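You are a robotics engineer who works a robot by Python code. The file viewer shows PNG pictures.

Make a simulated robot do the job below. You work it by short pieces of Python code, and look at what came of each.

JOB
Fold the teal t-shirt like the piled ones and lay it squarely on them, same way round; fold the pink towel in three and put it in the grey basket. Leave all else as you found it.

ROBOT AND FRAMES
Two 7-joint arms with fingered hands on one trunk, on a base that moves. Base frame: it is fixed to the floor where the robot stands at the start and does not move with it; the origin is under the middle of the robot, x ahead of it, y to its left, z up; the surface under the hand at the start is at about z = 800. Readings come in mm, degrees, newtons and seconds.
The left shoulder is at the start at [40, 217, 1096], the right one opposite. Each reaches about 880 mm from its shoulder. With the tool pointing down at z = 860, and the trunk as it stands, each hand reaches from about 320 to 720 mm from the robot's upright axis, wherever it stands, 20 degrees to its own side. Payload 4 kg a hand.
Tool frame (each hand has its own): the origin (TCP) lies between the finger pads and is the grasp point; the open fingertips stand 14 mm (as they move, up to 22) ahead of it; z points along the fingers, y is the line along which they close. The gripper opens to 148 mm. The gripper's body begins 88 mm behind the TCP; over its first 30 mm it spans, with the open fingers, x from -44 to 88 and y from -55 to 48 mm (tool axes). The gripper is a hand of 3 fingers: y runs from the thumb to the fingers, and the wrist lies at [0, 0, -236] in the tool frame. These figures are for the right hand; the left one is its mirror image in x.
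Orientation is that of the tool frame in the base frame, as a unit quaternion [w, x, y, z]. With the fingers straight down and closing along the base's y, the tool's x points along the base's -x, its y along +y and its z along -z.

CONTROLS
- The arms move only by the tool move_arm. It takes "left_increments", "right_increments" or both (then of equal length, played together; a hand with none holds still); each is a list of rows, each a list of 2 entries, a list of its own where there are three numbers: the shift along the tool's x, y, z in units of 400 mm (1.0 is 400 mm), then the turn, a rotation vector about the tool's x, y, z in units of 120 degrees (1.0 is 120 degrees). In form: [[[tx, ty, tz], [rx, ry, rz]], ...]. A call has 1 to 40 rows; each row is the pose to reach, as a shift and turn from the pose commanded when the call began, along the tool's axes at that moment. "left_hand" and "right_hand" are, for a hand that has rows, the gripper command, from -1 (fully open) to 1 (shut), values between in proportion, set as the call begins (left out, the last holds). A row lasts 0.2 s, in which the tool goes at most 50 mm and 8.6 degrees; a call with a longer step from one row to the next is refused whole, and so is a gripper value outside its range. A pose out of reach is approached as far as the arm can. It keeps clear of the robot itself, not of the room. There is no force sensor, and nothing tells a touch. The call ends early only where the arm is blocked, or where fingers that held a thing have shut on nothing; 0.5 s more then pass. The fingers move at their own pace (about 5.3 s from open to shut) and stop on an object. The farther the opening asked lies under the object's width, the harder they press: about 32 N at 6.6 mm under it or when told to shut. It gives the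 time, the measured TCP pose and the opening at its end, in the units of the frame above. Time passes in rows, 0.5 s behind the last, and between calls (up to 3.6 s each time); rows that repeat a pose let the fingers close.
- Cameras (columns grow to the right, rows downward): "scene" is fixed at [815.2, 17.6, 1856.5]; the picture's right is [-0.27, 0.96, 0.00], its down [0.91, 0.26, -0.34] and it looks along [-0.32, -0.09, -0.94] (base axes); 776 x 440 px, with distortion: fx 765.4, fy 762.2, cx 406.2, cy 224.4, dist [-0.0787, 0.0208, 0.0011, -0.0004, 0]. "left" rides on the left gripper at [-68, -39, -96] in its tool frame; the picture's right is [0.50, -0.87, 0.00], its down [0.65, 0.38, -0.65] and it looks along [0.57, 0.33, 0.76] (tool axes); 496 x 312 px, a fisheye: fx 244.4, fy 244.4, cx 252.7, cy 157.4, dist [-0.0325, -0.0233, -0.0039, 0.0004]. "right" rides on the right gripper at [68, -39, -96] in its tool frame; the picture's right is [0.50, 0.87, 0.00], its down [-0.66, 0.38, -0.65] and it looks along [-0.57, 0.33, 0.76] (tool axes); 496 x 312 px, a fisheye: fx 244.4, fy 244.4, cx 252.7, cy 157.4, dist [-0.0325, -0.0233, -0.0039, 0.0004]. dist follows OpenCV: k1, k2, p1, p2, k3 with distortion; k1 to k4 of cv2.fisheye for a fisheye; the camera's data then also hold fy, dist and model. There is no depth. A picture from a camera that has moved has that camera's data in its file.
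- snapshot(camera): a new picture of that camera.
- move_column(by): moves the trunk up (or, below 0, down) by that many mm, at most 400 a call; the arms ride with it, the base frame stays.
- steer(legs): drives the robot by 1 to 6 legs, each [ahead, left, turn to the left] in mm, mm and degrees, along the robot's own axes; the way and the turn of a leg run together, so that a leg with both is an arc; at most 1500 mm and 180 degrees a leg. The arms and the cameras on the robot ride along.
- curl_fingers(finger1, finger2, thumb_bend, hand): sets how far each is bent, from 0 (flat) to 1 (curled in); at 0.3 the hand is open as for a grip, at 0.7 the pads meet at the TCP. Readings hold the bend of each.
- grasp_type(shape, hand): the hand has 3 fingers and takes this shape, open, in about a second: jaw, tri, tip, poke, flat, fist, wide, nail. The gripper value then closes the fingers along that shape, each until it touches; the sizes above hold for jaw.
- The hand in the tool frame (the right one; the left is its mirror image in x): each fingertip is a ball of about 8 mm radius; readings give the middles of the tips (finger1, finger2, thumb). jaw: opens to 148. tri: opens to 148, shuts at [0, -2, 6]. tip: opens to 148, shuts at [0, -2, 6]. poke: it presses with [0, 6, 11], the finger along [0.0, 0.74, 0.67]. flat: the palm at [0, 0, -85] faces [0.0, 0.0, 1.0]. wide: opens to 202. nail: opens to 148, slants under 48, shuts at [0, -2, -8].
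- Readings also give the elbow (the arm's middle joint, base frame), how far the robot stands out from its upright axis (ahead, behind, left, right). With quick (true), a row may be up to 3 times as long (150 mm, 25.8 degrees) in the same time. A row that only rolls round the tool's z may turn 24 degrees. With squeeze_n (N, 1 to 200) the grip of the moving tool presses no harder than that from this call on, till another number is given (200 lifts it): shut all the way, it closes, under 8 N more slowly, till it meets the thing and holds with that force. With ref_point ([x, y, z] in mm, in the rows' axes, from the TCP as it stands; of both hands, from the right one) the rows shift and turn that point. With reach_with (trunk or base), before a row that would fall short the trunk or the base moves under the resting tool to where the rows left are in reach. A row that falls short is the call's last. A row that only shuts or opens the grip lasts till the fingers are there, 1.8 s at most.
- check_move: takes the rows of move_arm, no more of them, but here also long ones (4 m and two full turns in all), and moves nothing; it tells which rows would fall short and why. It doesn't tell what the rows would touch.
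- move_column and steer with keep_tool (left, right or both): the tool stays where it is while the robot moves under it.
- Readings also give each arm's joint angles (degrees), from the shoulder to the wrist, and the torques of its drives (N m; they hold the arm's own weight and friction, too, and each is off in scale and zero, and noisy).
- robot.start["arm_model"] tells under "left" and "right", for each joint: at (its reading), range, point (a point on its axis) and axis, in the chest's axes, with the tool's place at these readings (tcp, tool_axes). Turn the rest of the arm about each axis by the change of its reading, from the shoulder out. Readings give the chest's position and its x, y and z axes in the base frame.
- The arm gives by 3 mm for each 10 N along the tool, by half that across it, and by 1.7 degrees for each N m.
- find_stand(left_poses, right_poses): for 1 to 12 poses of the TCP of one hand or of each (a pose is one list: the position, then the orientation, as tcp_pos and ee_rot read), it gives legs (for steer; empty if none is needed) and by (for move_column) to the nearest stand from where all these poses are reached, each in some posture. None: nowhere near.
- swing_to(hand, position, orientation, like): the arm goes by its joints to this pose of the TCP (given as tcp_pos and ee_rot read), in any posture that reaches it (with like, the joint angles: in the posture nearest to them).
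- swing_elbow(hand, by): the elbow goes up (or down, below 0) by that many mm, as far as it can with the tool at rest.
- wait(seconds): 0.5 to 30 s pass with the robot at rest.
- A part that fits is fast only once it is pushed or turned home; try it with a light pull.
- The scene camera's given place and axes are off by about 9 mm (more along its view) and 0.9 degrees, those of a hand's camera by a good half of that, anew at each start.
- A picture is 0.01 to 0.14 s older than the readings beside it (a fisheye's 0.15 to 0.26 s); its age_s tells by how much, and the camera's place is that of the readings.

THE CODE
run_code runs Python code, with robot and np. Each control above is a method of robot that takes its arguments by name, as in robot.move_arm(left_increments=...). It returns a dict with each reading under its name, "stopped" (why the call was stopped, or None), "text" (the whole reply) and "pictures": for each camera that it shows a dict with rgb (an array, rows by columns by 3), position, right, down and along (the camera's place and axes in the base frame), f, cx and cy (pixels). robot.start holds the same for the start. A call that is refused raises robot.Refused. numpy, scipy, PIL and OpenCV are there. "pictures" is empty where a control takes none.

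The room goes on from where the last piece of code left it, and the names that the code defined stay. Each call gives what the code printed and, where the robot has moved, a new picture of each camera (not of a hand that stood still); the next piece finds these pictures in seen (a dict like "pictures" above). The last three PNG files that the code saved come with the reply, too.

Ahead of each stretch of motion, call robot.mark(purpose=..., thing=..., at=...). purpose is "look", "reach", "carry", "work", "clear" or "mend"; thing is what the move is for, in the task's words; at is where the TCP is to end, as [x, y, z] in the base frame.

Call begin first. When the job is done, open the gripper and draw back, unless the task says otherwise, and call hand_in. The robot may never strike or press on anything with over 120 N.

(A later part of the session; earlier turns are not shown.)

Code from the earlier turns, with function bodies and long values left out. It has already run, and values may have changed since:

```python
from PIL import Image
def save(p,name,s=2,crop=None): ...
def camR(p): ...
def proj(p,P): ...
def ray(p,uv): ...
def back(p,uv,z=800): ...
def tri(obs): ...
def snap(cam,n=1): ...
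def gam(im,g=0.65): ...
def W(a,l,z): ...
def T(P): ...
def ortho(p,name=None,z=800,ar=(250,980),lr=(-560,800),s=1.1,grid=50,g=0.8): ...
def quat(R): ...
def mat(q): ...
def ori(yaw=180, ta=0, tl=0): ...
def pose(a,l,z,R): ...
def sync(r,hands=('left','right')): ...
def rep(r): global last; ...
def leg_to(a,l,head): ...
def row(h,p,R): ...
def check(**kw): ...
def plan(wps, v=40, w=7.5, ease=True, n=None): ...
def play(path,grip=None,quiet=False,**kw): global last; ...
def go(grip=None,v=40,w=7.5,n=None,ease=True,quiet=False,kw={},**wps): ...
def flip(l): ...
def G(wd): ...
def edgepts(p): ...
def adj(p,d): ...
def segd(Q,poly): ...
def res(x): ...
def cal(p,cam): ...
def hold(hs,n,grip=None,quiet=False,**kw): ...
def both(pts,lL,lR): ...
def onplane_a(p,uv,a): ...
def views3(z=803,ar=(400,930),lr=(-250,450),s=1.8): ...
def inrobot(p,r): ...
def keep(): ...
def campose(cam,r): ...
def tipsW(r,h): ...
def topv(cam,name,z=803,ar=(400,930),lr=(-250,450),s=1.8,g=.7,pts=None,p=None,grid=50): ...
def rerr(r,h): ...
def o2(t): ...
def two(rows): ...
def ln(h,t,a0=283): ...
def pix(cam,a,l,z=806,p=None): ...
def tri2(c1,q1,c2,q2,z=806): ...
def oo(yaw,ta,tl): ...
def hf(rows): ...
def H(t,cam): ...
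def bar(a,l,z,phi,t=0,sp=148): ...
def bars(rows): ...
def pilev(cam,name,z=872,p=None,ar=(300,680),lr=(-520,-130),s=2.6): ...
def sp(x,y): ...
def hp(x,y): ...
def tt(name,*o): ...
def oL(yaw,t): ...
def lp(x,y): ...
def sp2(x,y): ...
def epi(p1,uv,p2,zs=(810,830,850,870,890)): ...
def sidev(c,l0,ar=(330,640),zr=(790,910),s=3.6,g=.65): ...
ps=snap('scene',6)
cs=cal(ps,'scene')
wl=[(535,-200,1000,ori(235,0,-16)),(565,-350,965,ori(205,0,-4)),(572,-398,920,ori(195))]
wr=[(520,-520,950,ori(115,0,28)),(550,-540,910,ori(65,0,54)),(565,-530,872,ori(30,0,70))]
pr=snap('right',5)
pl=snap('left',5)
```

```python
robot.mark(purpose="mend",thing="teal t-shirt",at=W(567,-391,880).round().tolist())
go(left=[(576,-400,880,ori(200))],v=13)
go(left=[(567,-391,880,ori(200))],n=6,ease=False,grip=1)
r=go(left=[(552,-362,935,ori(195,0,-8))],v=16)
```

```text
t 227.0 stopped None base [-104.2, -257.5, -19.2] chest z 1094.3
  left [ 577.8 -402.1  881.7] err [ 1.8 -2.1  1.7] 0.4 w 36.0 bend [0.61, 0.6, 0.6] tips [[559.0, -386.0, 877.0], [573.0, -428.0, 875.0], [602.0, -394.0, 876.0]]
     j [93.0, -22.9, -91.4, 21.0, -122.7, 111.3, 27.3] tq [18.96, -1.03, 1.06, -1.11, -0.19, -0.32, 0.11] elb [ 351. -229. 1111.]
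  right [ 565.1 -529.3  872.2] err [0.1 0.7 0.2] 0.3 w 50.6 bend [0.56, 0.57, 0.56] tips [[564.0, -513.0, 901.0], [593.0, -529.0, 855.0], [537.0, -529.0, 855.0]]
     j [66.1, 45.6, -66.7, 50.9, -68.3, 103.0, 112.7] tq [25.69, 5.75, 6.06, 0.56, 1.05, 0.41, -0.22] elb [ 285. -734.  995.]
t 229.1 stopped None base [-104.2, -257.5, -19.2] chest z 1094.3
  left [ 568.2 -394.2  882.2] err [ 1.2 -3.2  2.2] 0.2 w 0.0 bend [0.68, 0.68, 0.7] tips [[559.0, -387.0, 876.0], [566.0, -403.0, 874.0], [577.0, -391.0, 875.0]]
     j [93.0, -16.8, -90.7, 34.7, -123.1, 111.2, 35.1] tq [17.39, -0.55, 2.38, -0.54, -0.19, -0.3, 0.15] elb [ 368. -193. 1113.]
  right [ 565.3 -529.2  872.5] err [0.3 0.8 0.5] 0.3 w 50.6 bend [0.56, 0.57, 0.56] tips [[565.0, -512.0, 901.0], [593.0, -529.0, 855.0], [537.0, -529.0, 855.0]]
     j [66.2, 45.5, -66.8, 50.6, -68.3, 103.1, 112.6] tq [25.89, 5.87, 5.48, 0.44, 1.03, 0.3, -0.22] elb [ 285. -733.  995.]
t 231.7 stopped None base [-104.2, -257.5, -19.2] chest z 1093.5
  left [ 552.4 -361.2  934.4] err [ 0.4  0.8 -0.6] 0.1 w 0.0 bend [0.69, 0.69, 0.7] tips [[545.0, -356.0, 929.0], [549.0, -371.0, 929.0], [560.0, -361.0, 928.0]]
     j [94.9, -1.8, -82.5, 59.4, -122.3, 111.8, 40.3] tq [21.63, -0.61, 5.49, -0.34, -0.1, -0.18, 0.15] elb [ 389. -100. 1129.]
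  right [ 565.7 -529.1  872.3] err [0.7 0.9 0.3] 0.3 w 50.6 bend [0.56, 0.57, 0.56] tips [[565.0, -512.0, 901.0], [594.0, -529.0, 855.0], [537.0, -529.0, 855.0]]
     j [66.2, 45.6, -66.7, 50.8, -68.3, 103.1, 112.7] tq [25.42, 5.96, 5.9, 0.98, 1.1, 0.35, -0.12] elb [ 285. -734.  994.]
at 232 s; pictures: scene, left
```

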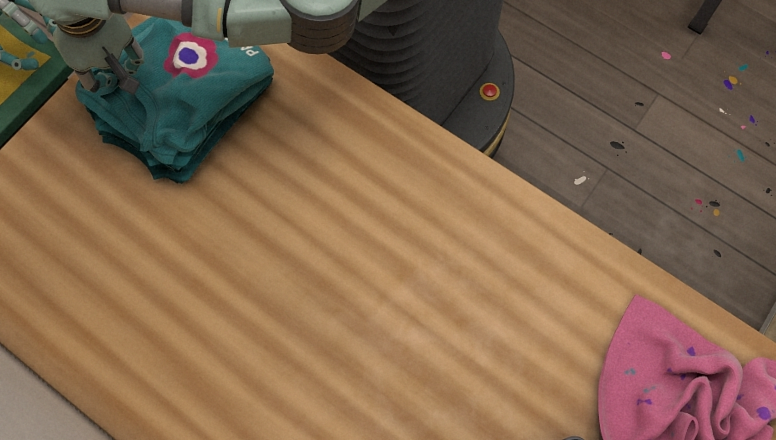

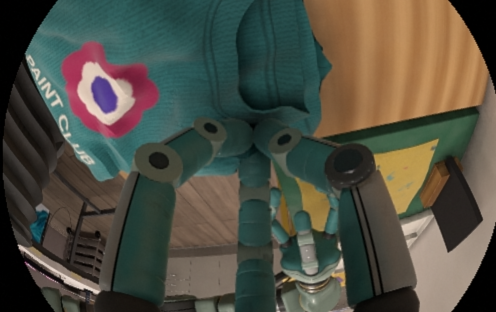

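```python
keep()
pr=snap('right',4); pl=snap('left',4); ps=snap('scene',4)
save(gam(pr['rgb'],.65),'r.png',2.6)
save(gam(pl['rgb'],.65),'l.png',2.4)
save(gam(ps['rgb'],.65),'s.png',4.5,crop=(35,0,295,195))
```

```text
at 232 s; pictures: r.png, l.png, s.png
```

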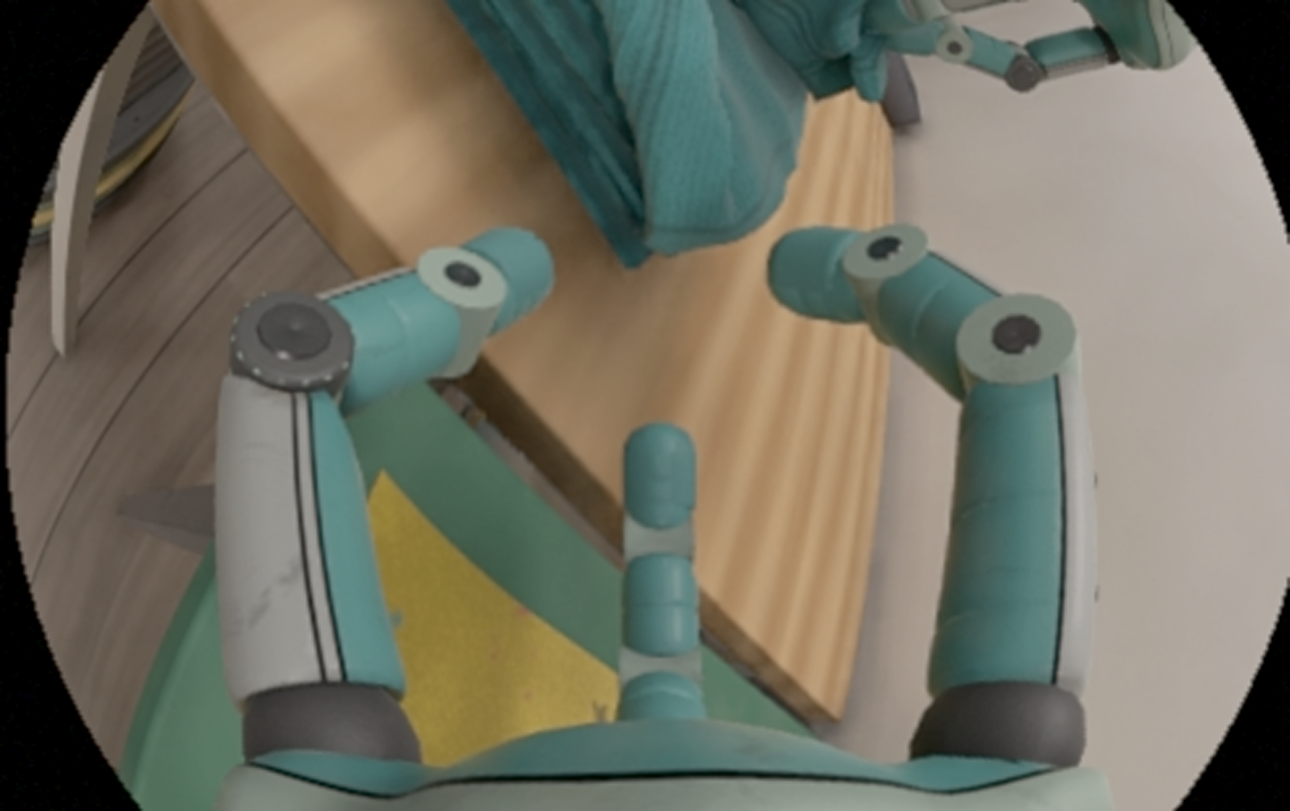

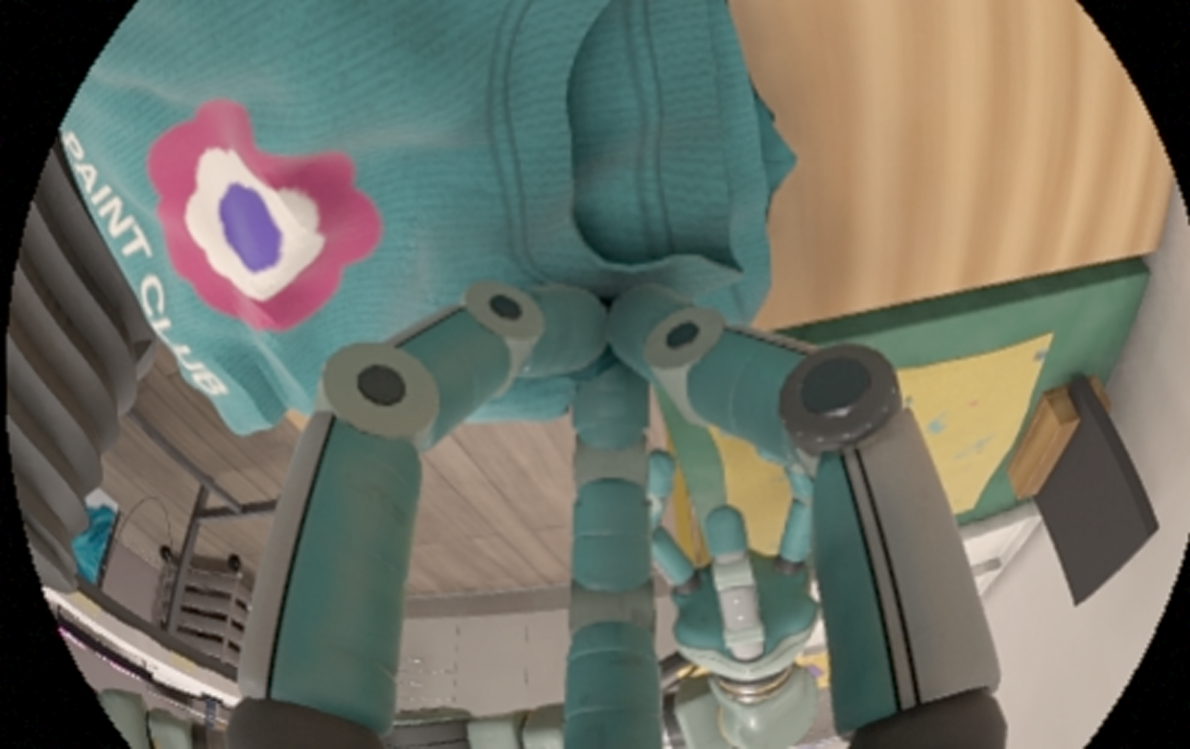

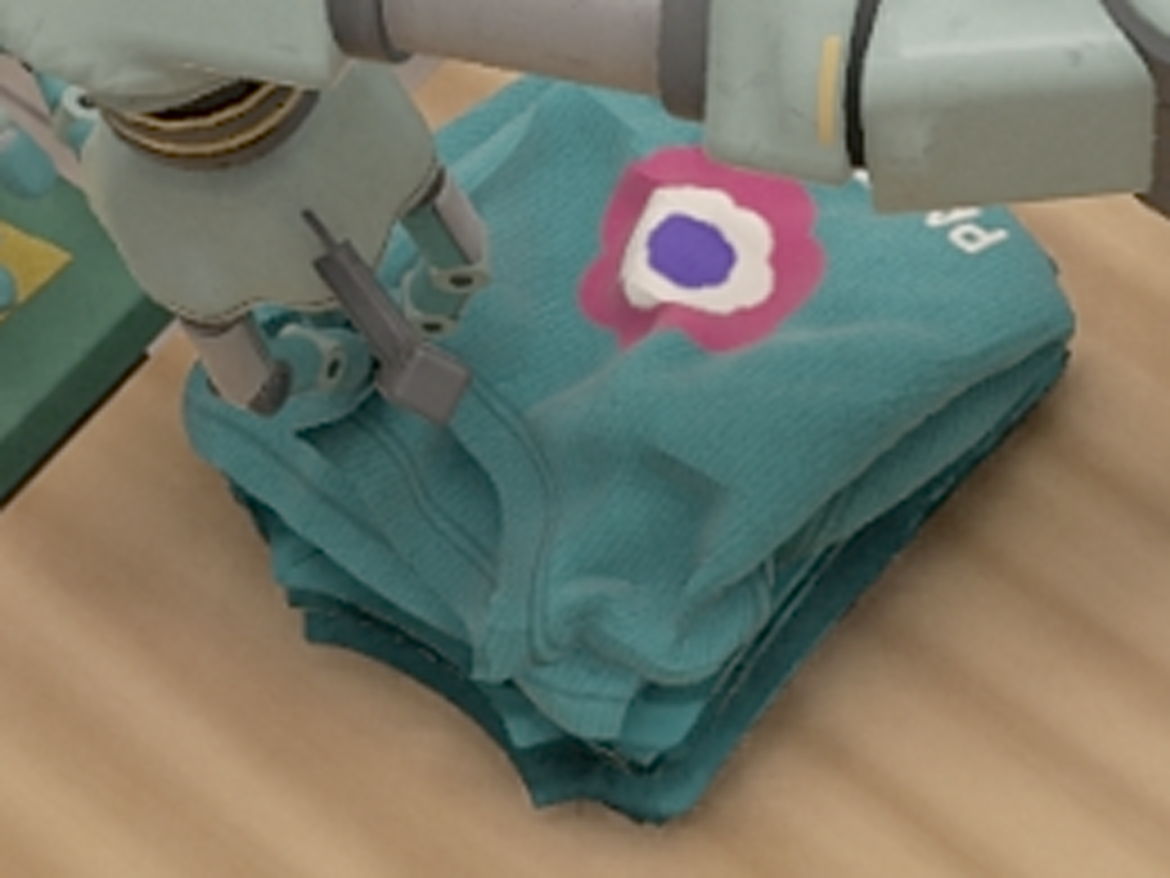

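```python
c0=cal(H(220.3,'right'),'right'); c1=cal(pr,'right')
tt('corner',(c0,np.array([169,63.6])),(c1,np.array([651/2.6,247/2.6])))
save(gam(pr['rgb'],.6),'r.png',7,crop=(190,0,350,125))
Image.fromarray(np.r_[sidev(c1,-430,ar=(480,640),s=4),sidev(c0,-430,ar=(480,640),s=4)]).save('l.png')
Image.fromarray(np.r_[sidev(c1,-442,ar=(480,640),s=4),sidev(c0,-442,ar=(480,640),s=4)]).save('s.png')
print(T(np.array(c1['position'])))
```

```text
corner [ 573. -459.  840.] [[-0.5, -0.1], [-0.3, -0.5]]
[ 499.83121641 -609.28434963  941.99453296]
at 232 s; pictures: r.png, l.png, s.png
```

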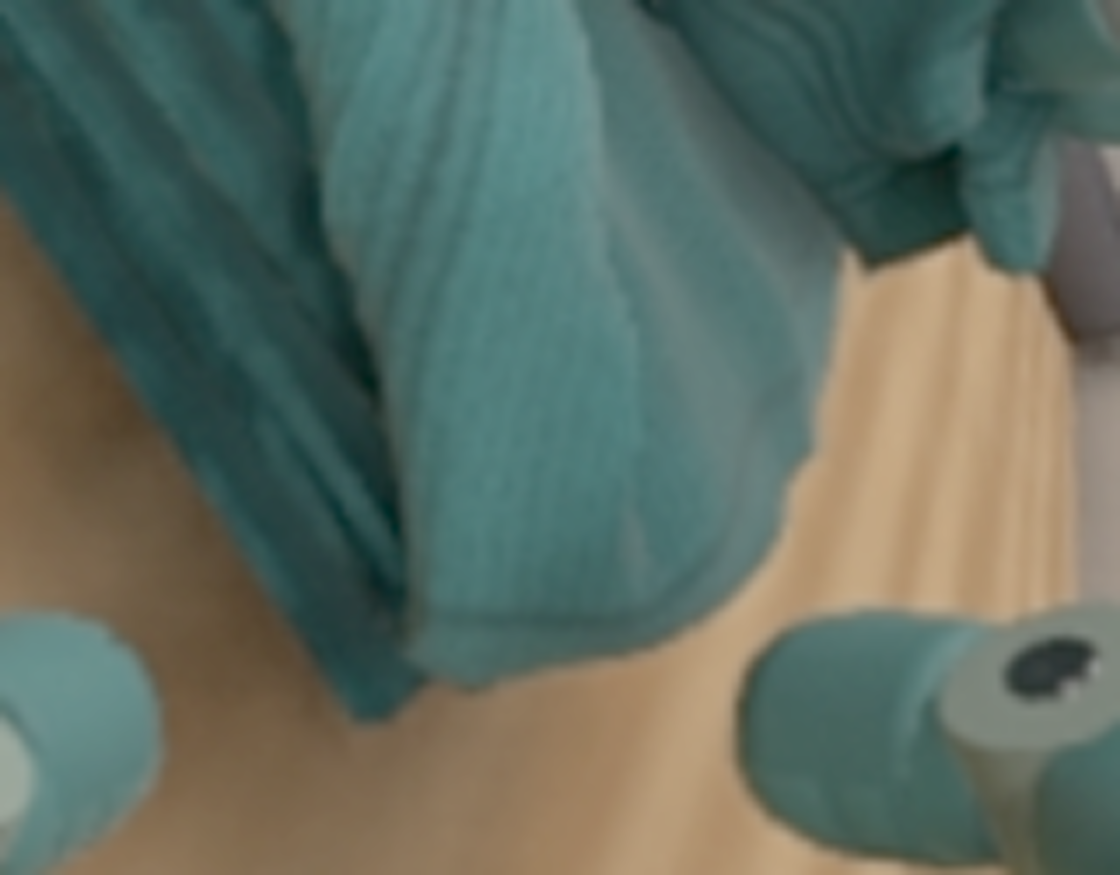

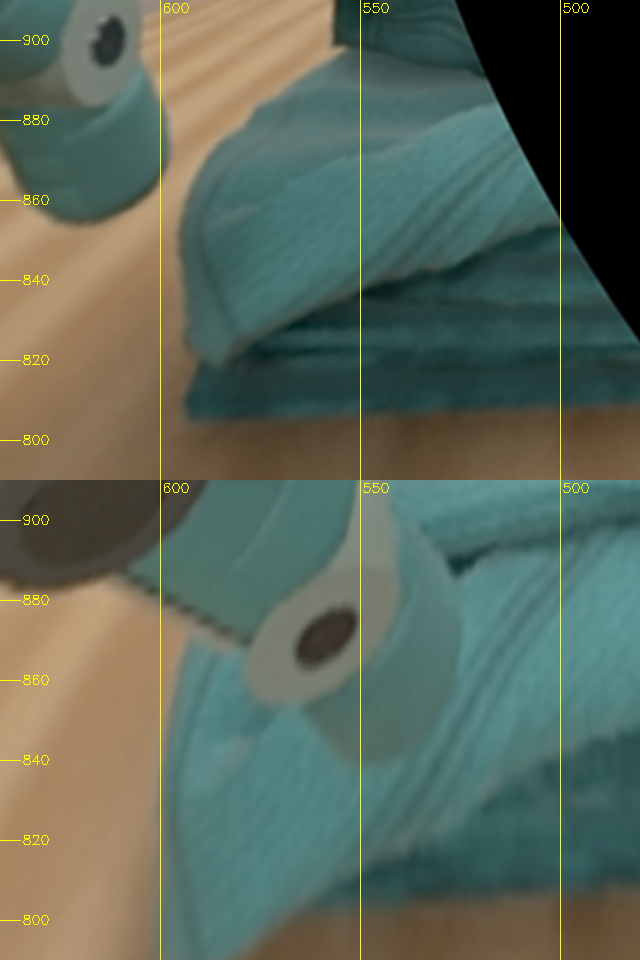

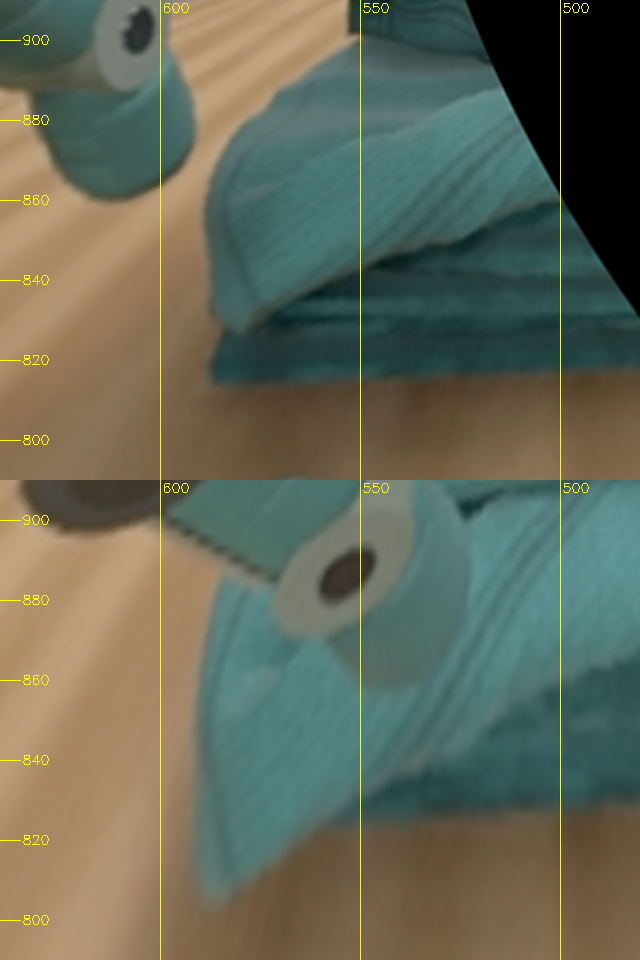

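```python
robot.mark(purpose="mend",thing="teal t-shirt",at=W(561,-449,850).round().tolist())
wl=[(520,-330,958,ori(190,0,-17)),(488,-308,964,ori(186,0,-24))]
wr=[(562,-495,860,ori(30,0,69)),(561,-449,850,ori(30,0,68))]
r=go(left=wl,right=wr,v=[20,16])
```

```text
t 234.6 stopped None base [-104.2, -257.5, -19.2] chest z 1093.5
  left [ 488.2 -307.   963.9] err [ 0.2  1.  -0.1] 0.2 w 0.0 bend [0.7, 0.69, 0.7] tips [[482.0, -303.0, 957.0], [484.0, -317.0, 961.0], [495.0, -309.0, 957.0]]
     j [87.4, 18.9, -69.4, 93.6, -117.9, 104.7, 47.7] tq [20.03, -1.69, 6.27, -0.22, 0.01, -0.31, 0.01] elb [ 381.   33. 1089.]
  right [ 561.8 -448.3  850.2] err [0.8 0.7 0.2] 0.3 w 50.6 bend [0.56, 0.57, 0.56] tips [[561.0, -430.0, 878.0], [590.0, -449.0, 833.0], [533.0, -449.0, 833.0]]
     j [62.3, 43.1, -65.0, 64.2, -67.1, 86.1, 127.6] tq [25.4, 6.55, 6.06, 1.96, 0.89, 0.15, -0.1] elb [ 287. -722.  973.]
at 235 s; pictures: scene, right, left
```

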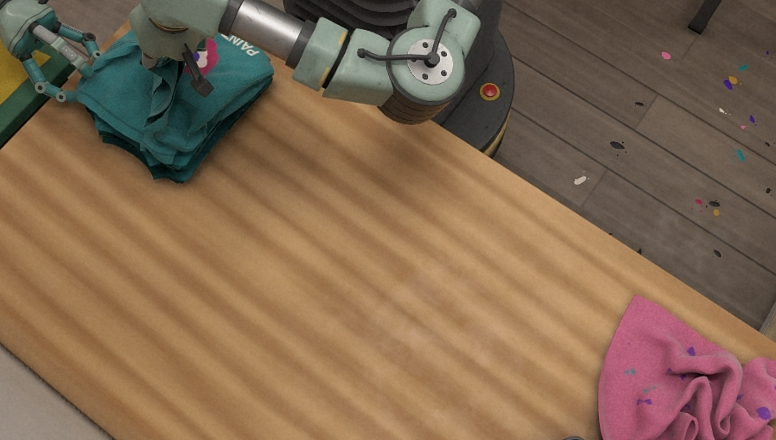

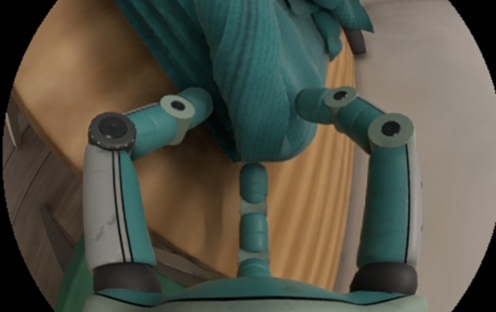

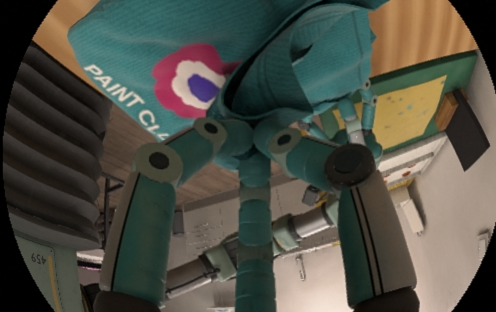

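```python
keep()
pr=snap('right',4); pl=snap('left',4); ps=snap('scene',4)
save(gam(pr['rgb'],.65),'r.png',2.6)
save(gam(pl['rgb'],.65),'l.png',2.4)
save(gam(ps['rgb'],.65),'s.png',4.5,crop=(15,0,275,195))
```

```text
at 235 s; pictures: r.png, l.png, s.png
```

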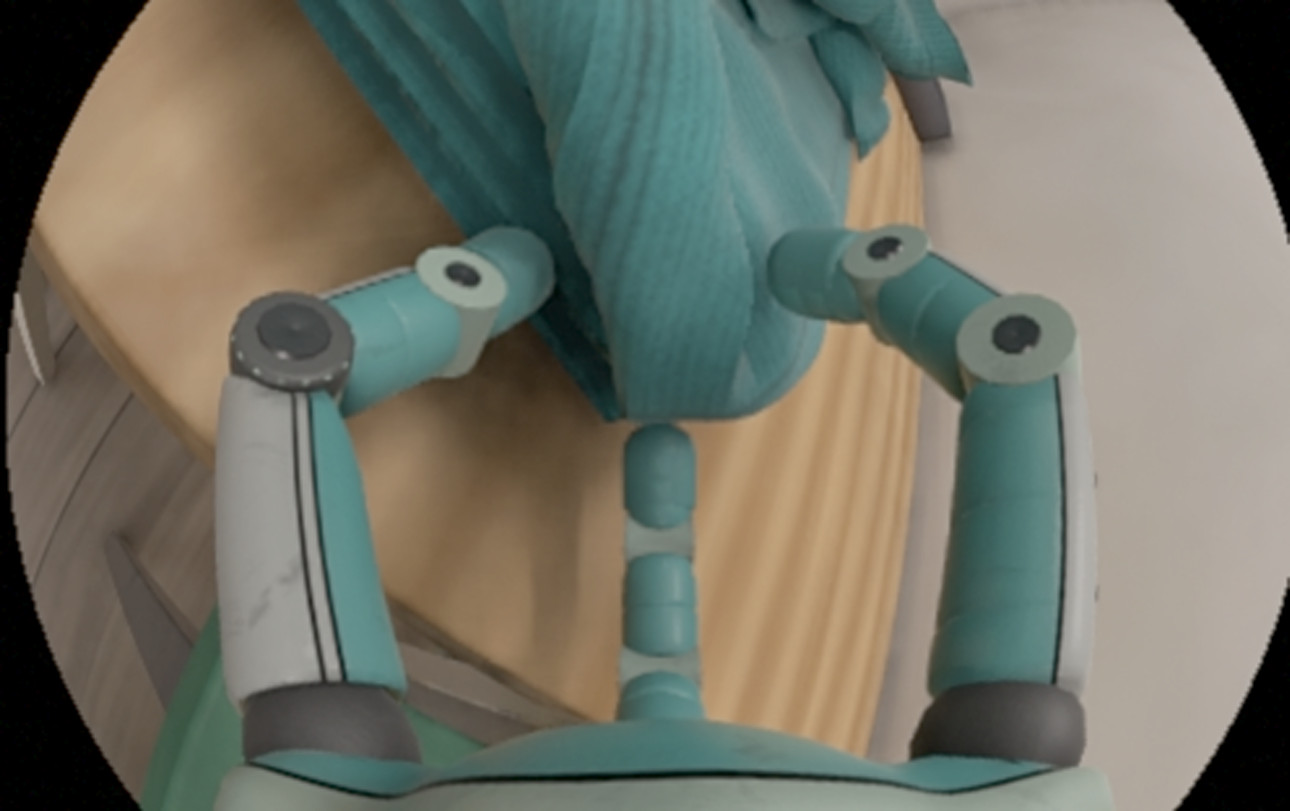

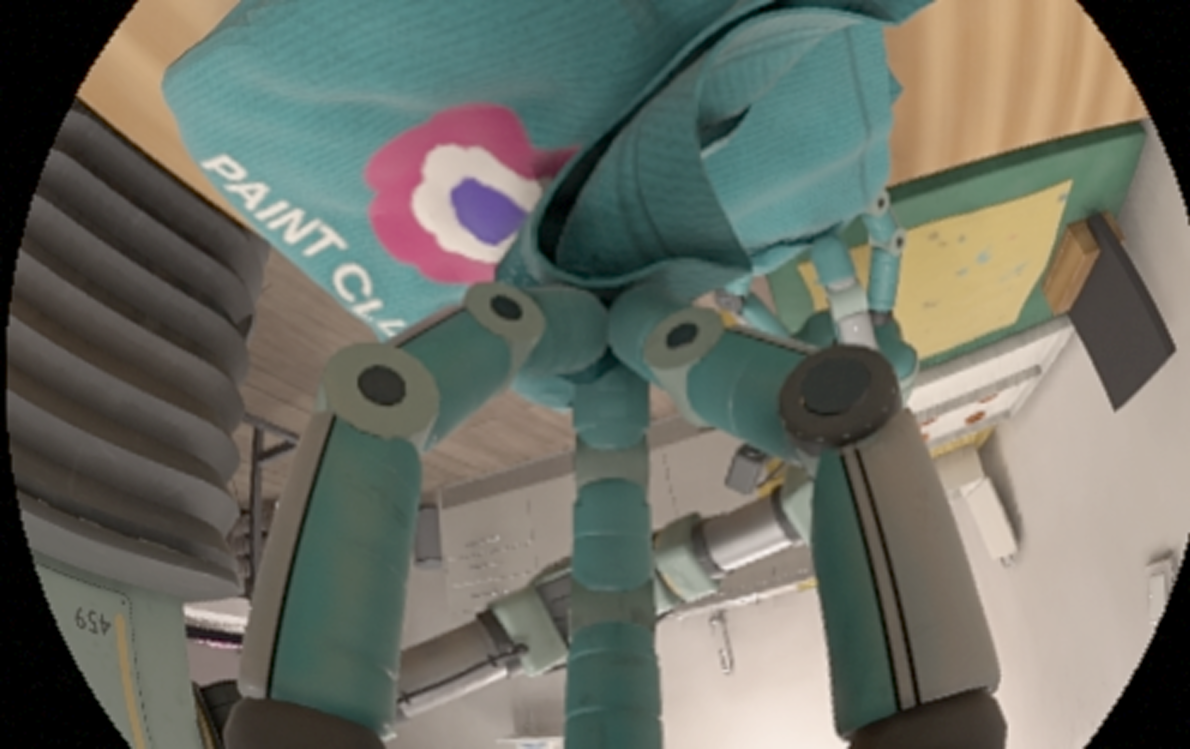

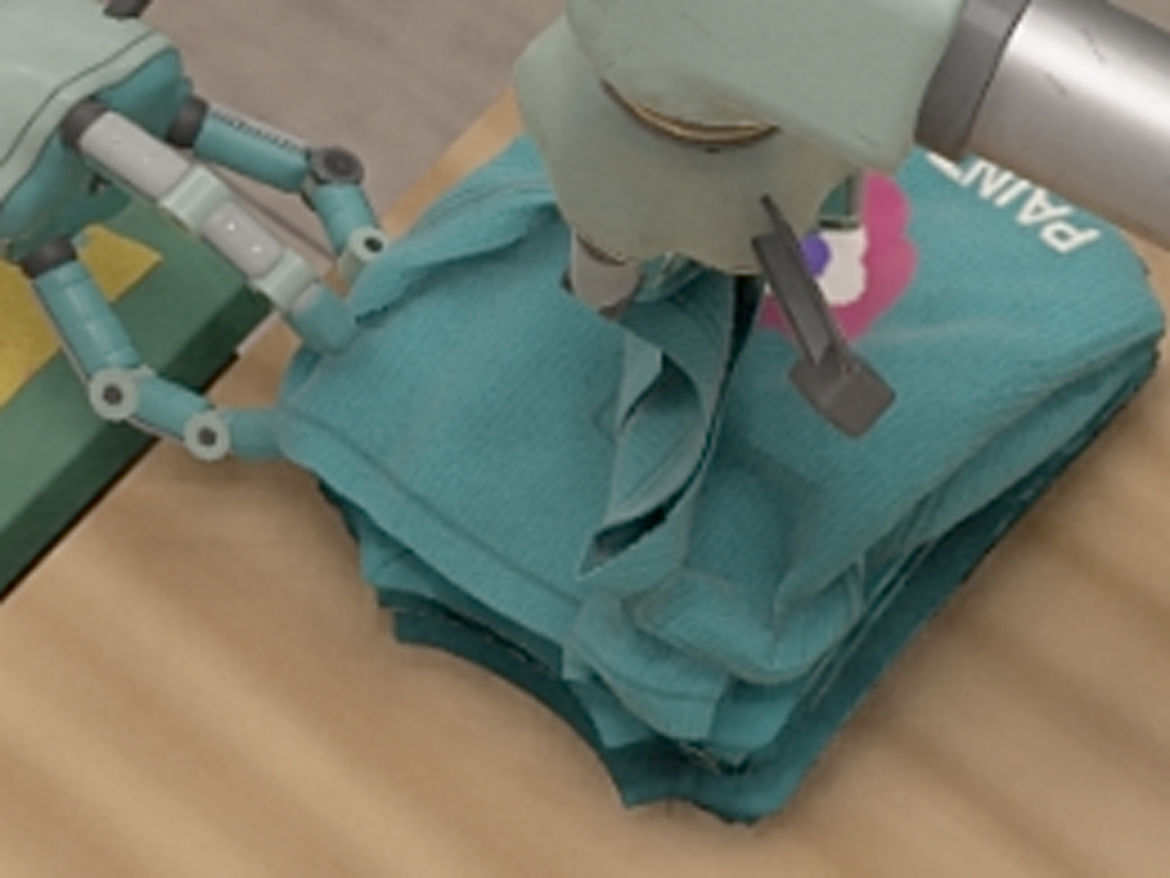

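```python
robot.mark(purpose="mend",thing="teal t-shirt",at=W(572,-408,905).round().tolist())
go(right=[(564,-449,851,ori(30,0,68))],n=9,ease=False,grip=1)
r=go(right=[(568,-442,884,ori(30,0,54)),(572,-408,905,ori(30,0,36))],v=14,w=6)
```

```text
t 238.9 stopped None base [-104.2, -257.5, -19.2] chest z 1093.5
  left [ 488.1 -307.   964. ] err [0.1 1.  0. ] 0.2 w 0.0 bend [0.7, 0.69, 0.7] tips [[482.0, -303.0, 957.0], [484.0, -317.0, 961.0], [495.0, -309.0, 957.0]]
     j [87.4, 18.9, -69.4, 93.5, -117.9, 104.7, 47.7] tq [19.67, -1.28, 6.48, -0.62, -0.01, -0.27, 0.05] elb [ 381.   33. 1089.]
  right [ 564.4 -448.8  851.1] err [0.4 0.2 0.1] 0.3 w 0.0 bend [0.68, 0.68, 0.7] tips [[565.0, -437.0, 859.0], [573.0, -442.0, 844.0], [559.0, -442.0, 846.0]]
     j [62.6, 42.8, -65.1, 63.3, -67.2, 86.6, 127.1] tq [26.19, 5.07, 6.1, 1.0, 0.88, 0.25, -0.2] elb [ 288. -720.  974.]
t 240.8 stopped None base [-104.2, -257.5, -19.2] chest z 1093.4
  left [ 487.6 -307.1  963.4] err [-0.4  0.9 -0.6] 0.2 w 0.0 bend [0.7, 0.69, 0.7] tips [[481.0, -303.0, 956.0], [483.0, -317.0, 961.0], [494.0, -309.0, 957.0]]
     j [87.3, 18.9, -69.4, 93.7, -118.0, 104.7, 47.8] tq [20.22, -1.38, 5.82, -0.26, 0.06, -0.21, 0.12] elb [ 381.   33. 1088.]
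  right [ 572.3 -407.6  904.8] err [ 0.3  0.4 -0.2] 0.1 w 0.0 bend [0.68, 0.68, 0.7] tips [[572.0, -395.0, 906.0], [581.0, -406.0, 896.0], [567.0, -405.0, 897.0]]
     j [85.4, 38.3, -80.5, 77.6, -92.0, 87.0, 160.6] tq [28.45, 1.91, 7.23, -0.6, 0.46, -0.14, -0.14] elb [ 332. -695. 1075.]
at 241 s; pictures: scene, right
```

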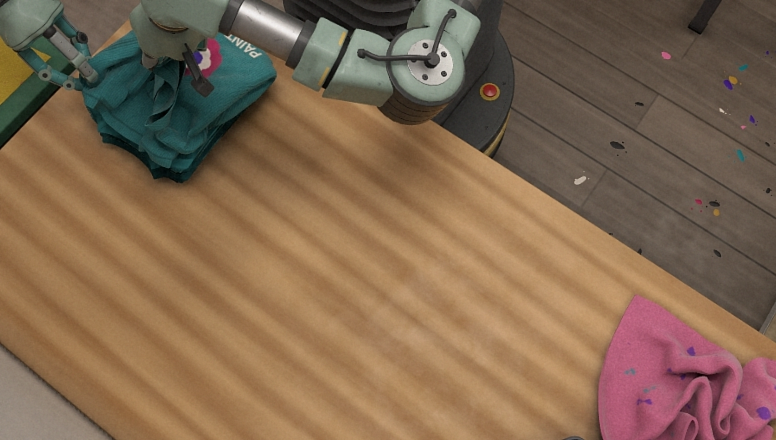

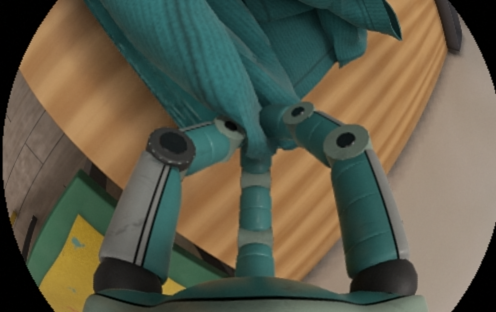

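```python
keep()
pr=snap('right',4); pl=snap('left',4); ps=snap('scene',4)
save(gam(pr['rgb'],.65),'r.png',2.6)
save(gam(pl['rgb'],.65),'l.png',2.4)
pilev('scene','s.png',z=870,p=ps)
```

```text
at 241 s; pictures: r.png, l.png, s.png
```

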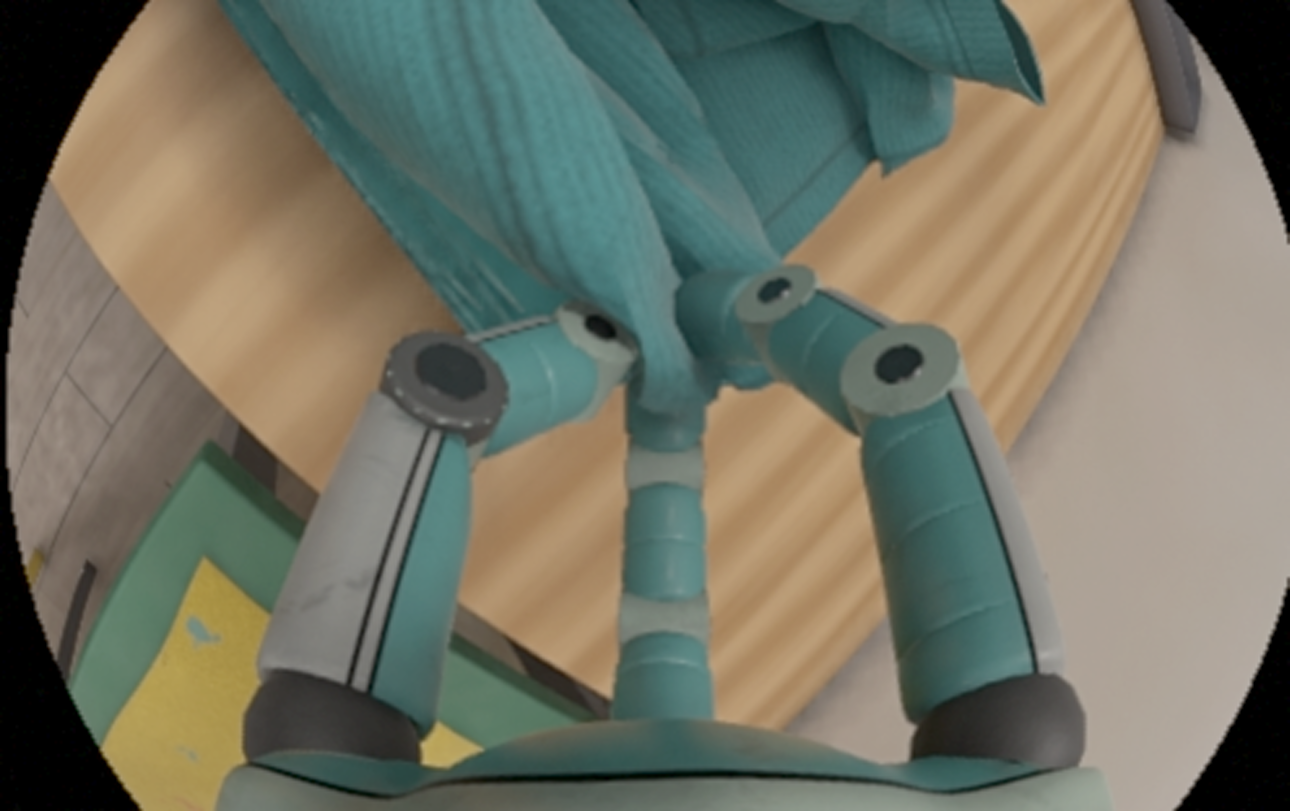

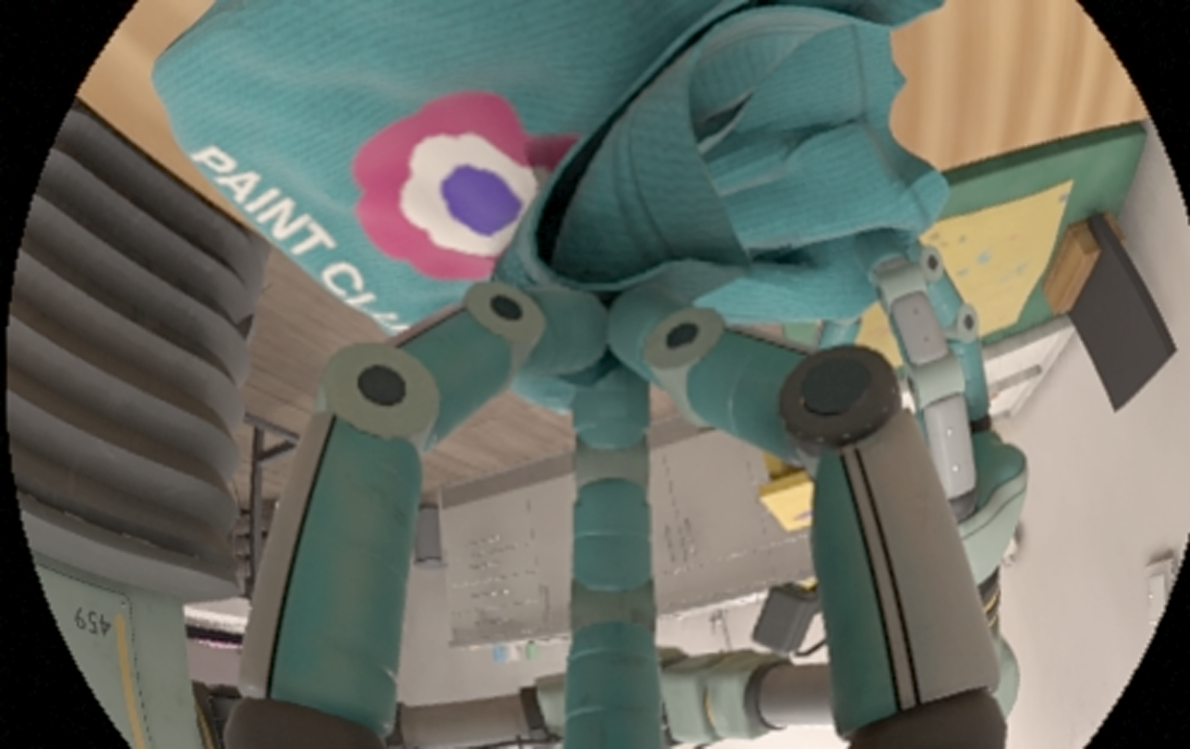

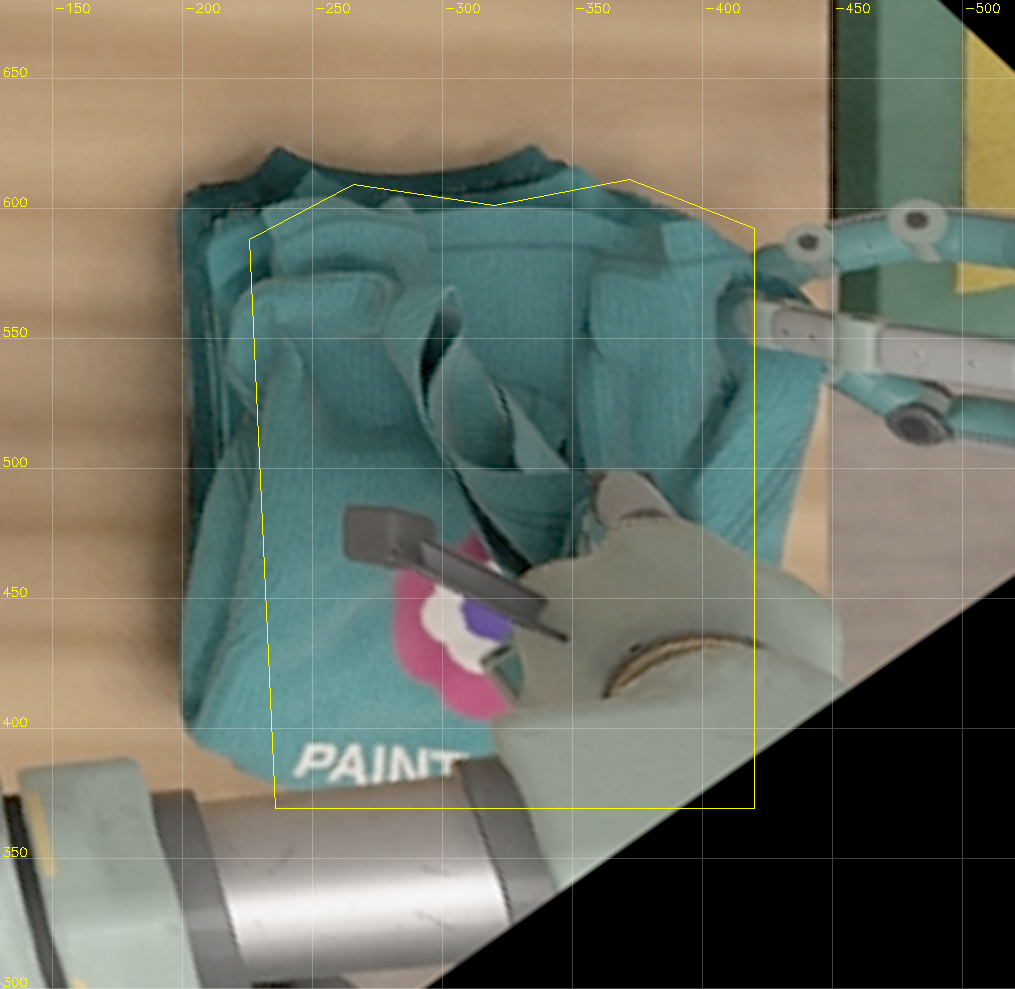

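```python
robot.mark(purpose="mend",thing="teal t-shirt",at=W(574,-426,910).round().tolist())
wl=[(481,-298,966,ori(186,0,-25)),(474,-288,968,ori(186,0,-26))]
wr=[(571,-426,910,ori(50,0,19)),(574,-426,910,ori(70,0,0))]
check(left=wl,right=wr)
r=go(left=wl,right=wr,v=14,w=7)
```

```text
every row is in reach
left fingertips at the last pose, as now bent (base frame): [[348.0, -422.0, 960.0], [345.0, -436.0, 965.0], [358.0, -433.0, 961.0]]
right fingertips at the last pose, as now bent (base frame): [[398.0, -582.0, 903.0], [412.0, -592.0, 902.0], [398.0, -596.0, 903.0]]
t 243.8 stopped None base [-104.2, -257.5, -19.2] chest z 1093.5
  left [ 474.  -287.6  967.4] err [-0.   0.4 -0.6] 0.2 w 0.0 bend [0.7, 0.69, 0.7] tips [[467.0, -283.0, 960.0], [470.0, -298.0, 965.0], [480.0, -290.0, 961.0]]
     j [86.0, 23.0, -67.4, 99.3, -117.0, 104.2, 49.6] tq [19.17, -1.68, 5.81, -0.98, 0.01, -0.3, 0.05] elb [ 373.   58. 1082.]
  right [ 574.7 -425.3  909.8] err [ 0.7  0.7 -0.2] 0.4 w 0.0 bend [0.68, 0.68, 0.7] tips [[568.0, -416.0, 903.0], [584.0, -422.0, 902.0], [572.0, -431.0, 902.0]]
     j [102.7, 24.4, -102.9, 75.1, -109.3, 103.4, 127.1] tq [30.25, 0.31, 6.47, -2.97, 0.06, 0.05, -0.25] elb [ 366. -616. 1163.]
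at 244 s; pictures: scene, right, left
```

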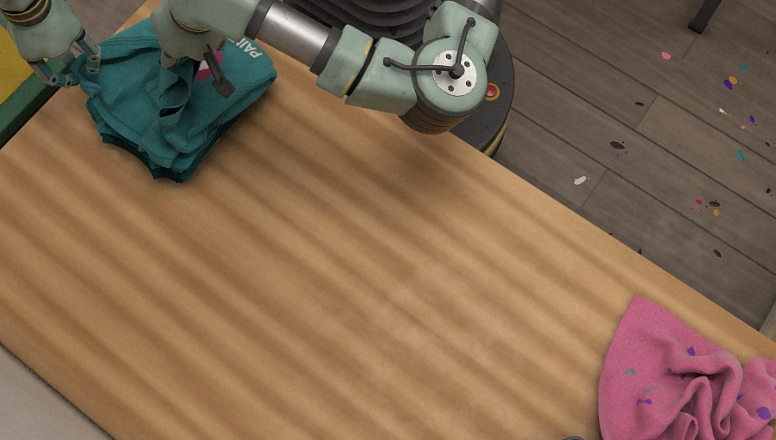

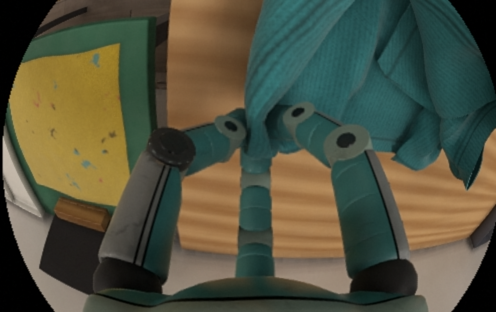

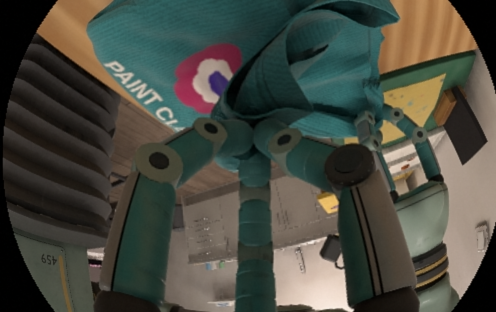

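```python
keep()
pr=snap('right',4); pl=snap('left',4); ps=snap('scene',4)
save(gam(pr['rgb'],.65),'r.png',2.6)
save(gam(pl['rgb'],.65),'l.png',2.4)
pilev('scene','s.png',z=870,p=ps)
```

```text
at 244 s; pictures: r.png, l.png, s.png
```

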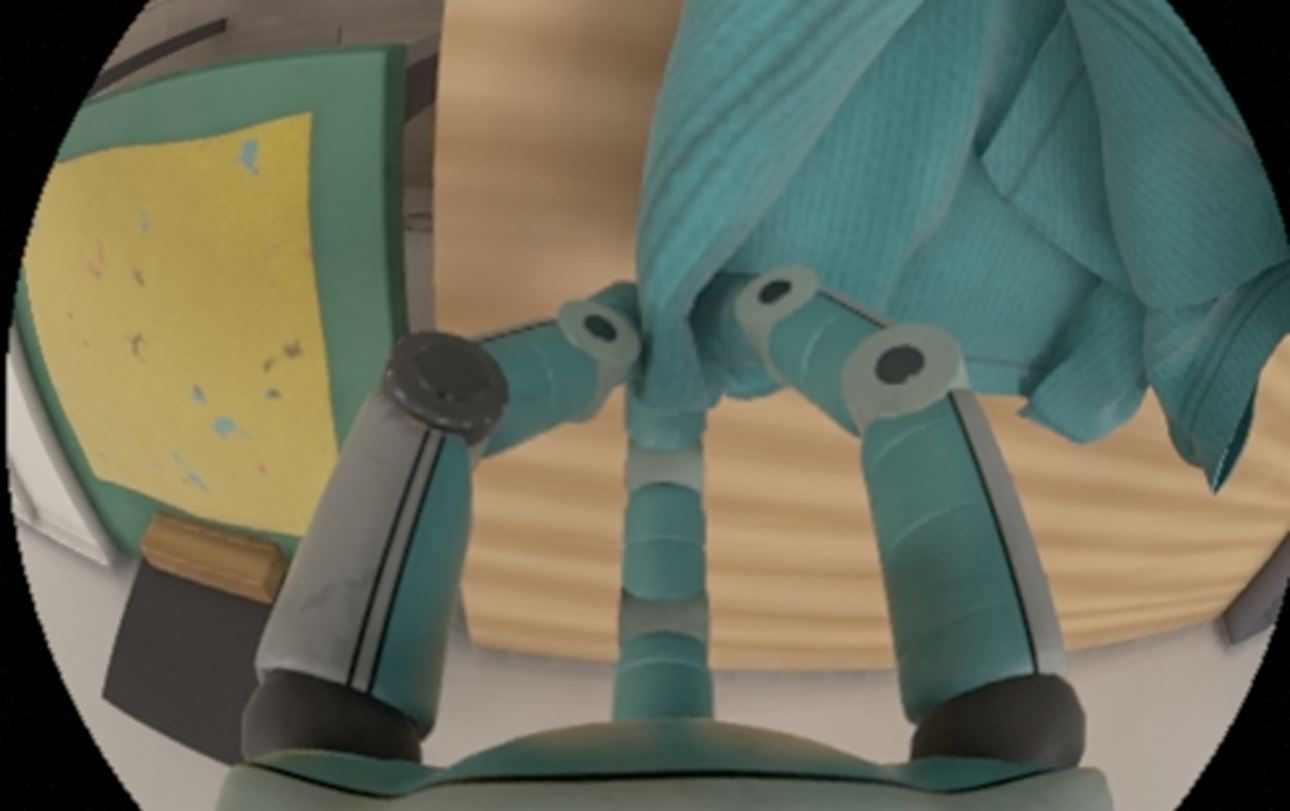

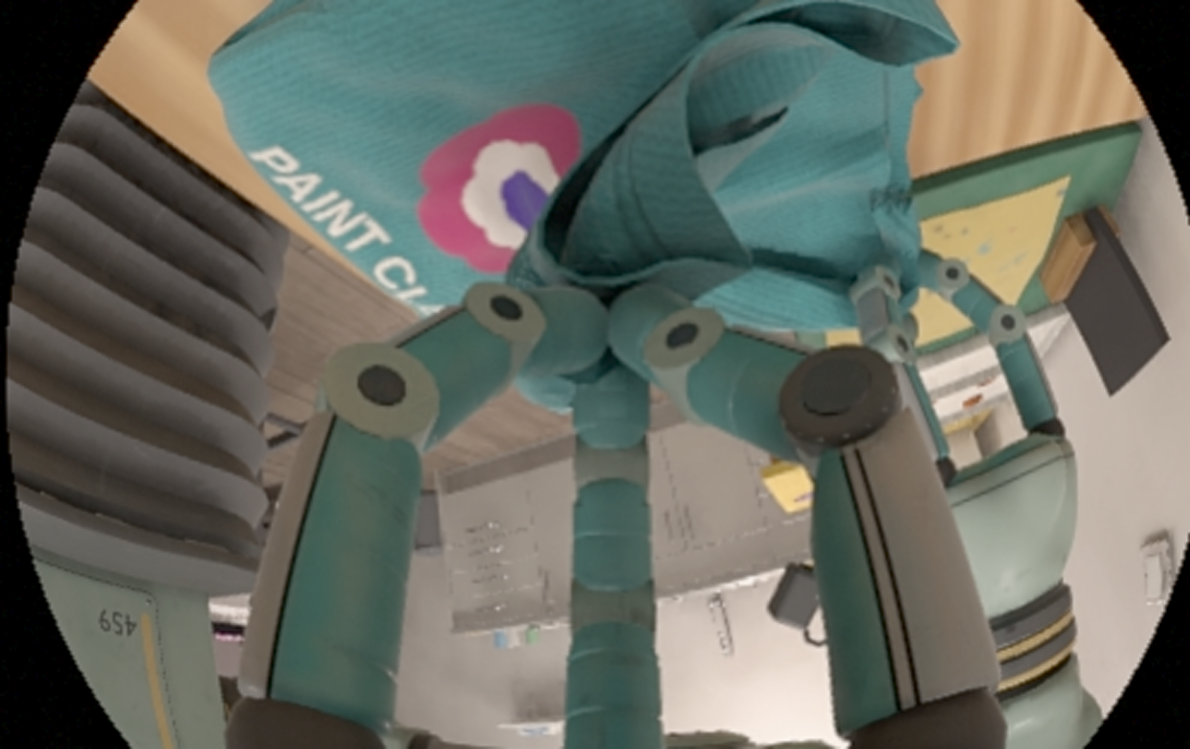

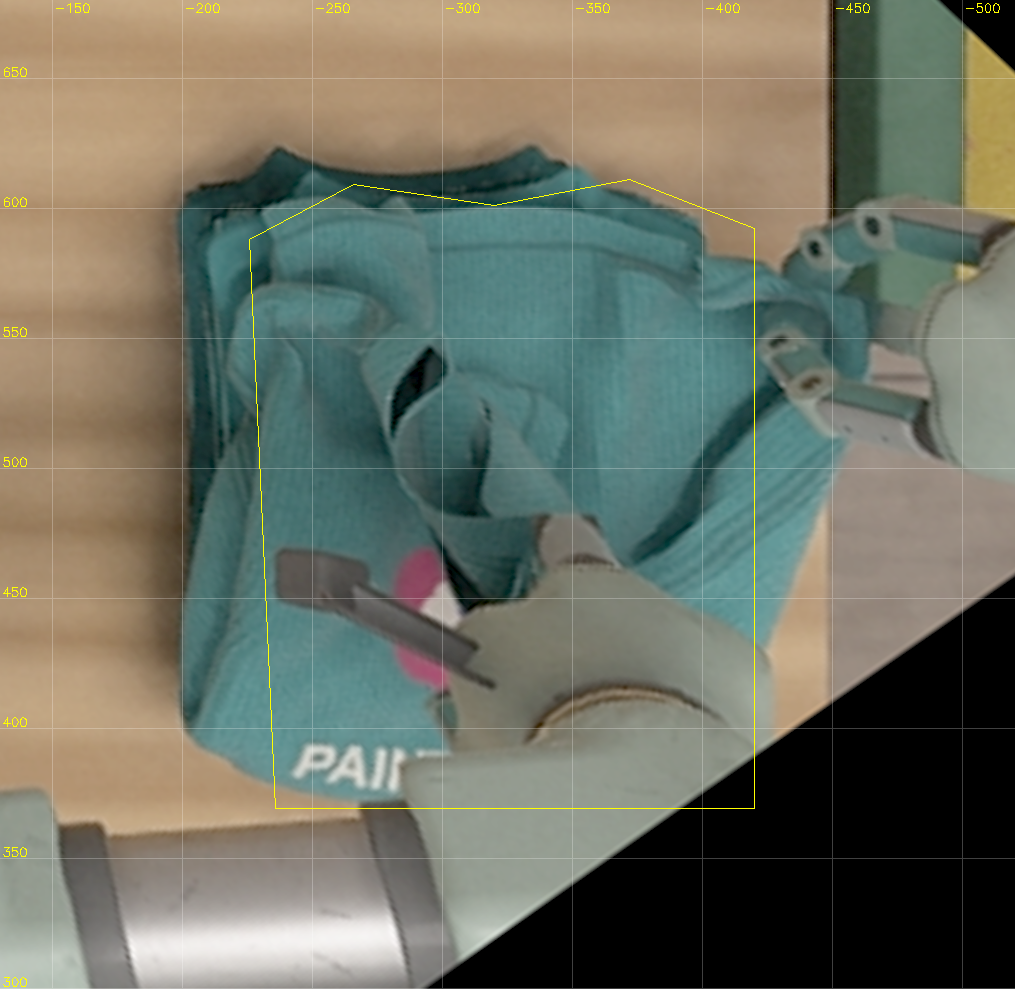

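```python
robot.mark(purpose="mend",thing="teal t-shirt",at=W(584,-352,905).round().tolist())
wl=[(472,-286,968,ori(186,6,-28)),(470,-285,968,ori(186,11,-30)),(470,-285,968,ori(186,12,-30))]
wr=[(577,-405,934,ori(68,-3,-9)),(581,-372,928,ori(62,-6,-16)),(584,-354,905,ori(58,-7,-18))]
r0=check(left=wl,right=wr)
if r0['text'].startswith('every'): r=go(left=wl,right=wr,v=15,w=7)
```

```text
every row is in reach
left fingertips at the last pose, as now bent (base frame): [[346.0, -419.0, 958.0], [343.0, -432.0, 965.0], [357.0, -429.0, 963.0]]
right fingertips at the last pose, as now bent (base frame): [[432.0, -518.0, 896.0], [442.0, -531.0, 896.0], [429.0, -532.0, 900.0]]
t 246.7 stopped None base [-104.2, -257.5, -19.2] chest z 1093.5
  left [ 470.7 -284.4  967.1] err [ 0.7  0.6 -0.9] 0.4 w 0.0 bend [0.7, 0.69, 0.7] tips [[466.0, -281.0, 958.0], [468.0, -294.0, 965.0], [478.0, -287.0, 962.0]]
     j [82.4, 27.3, -64.9, 112.5, -126.1, 97.3, 59.2] tq [19.2, -1.34, 6.16, -0.18, -0.23, -0.34, 0.16] elb [ 361.   84. 1062.]
  right [ 584.6 -353.1  904.9] err [ 0.6  0.9 -0.1] 0.3 w 0.0 bend [0.68, 0.69, 0.7] tips [[579.0, -347.0, 897.0], [593.0, -355.0, 896.0], [580.0, -360.0, 899.0]]
     j [102.8, -2.9, -117.0, 44.7, -111.5, 121.2, 122.6] tq [31.47, 2.36, 4.19, -4.83, -0.16, 0.06, -0.23] elb [ 384. -447. 1162.]
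at 247 s; pictures: scene, right, left
```

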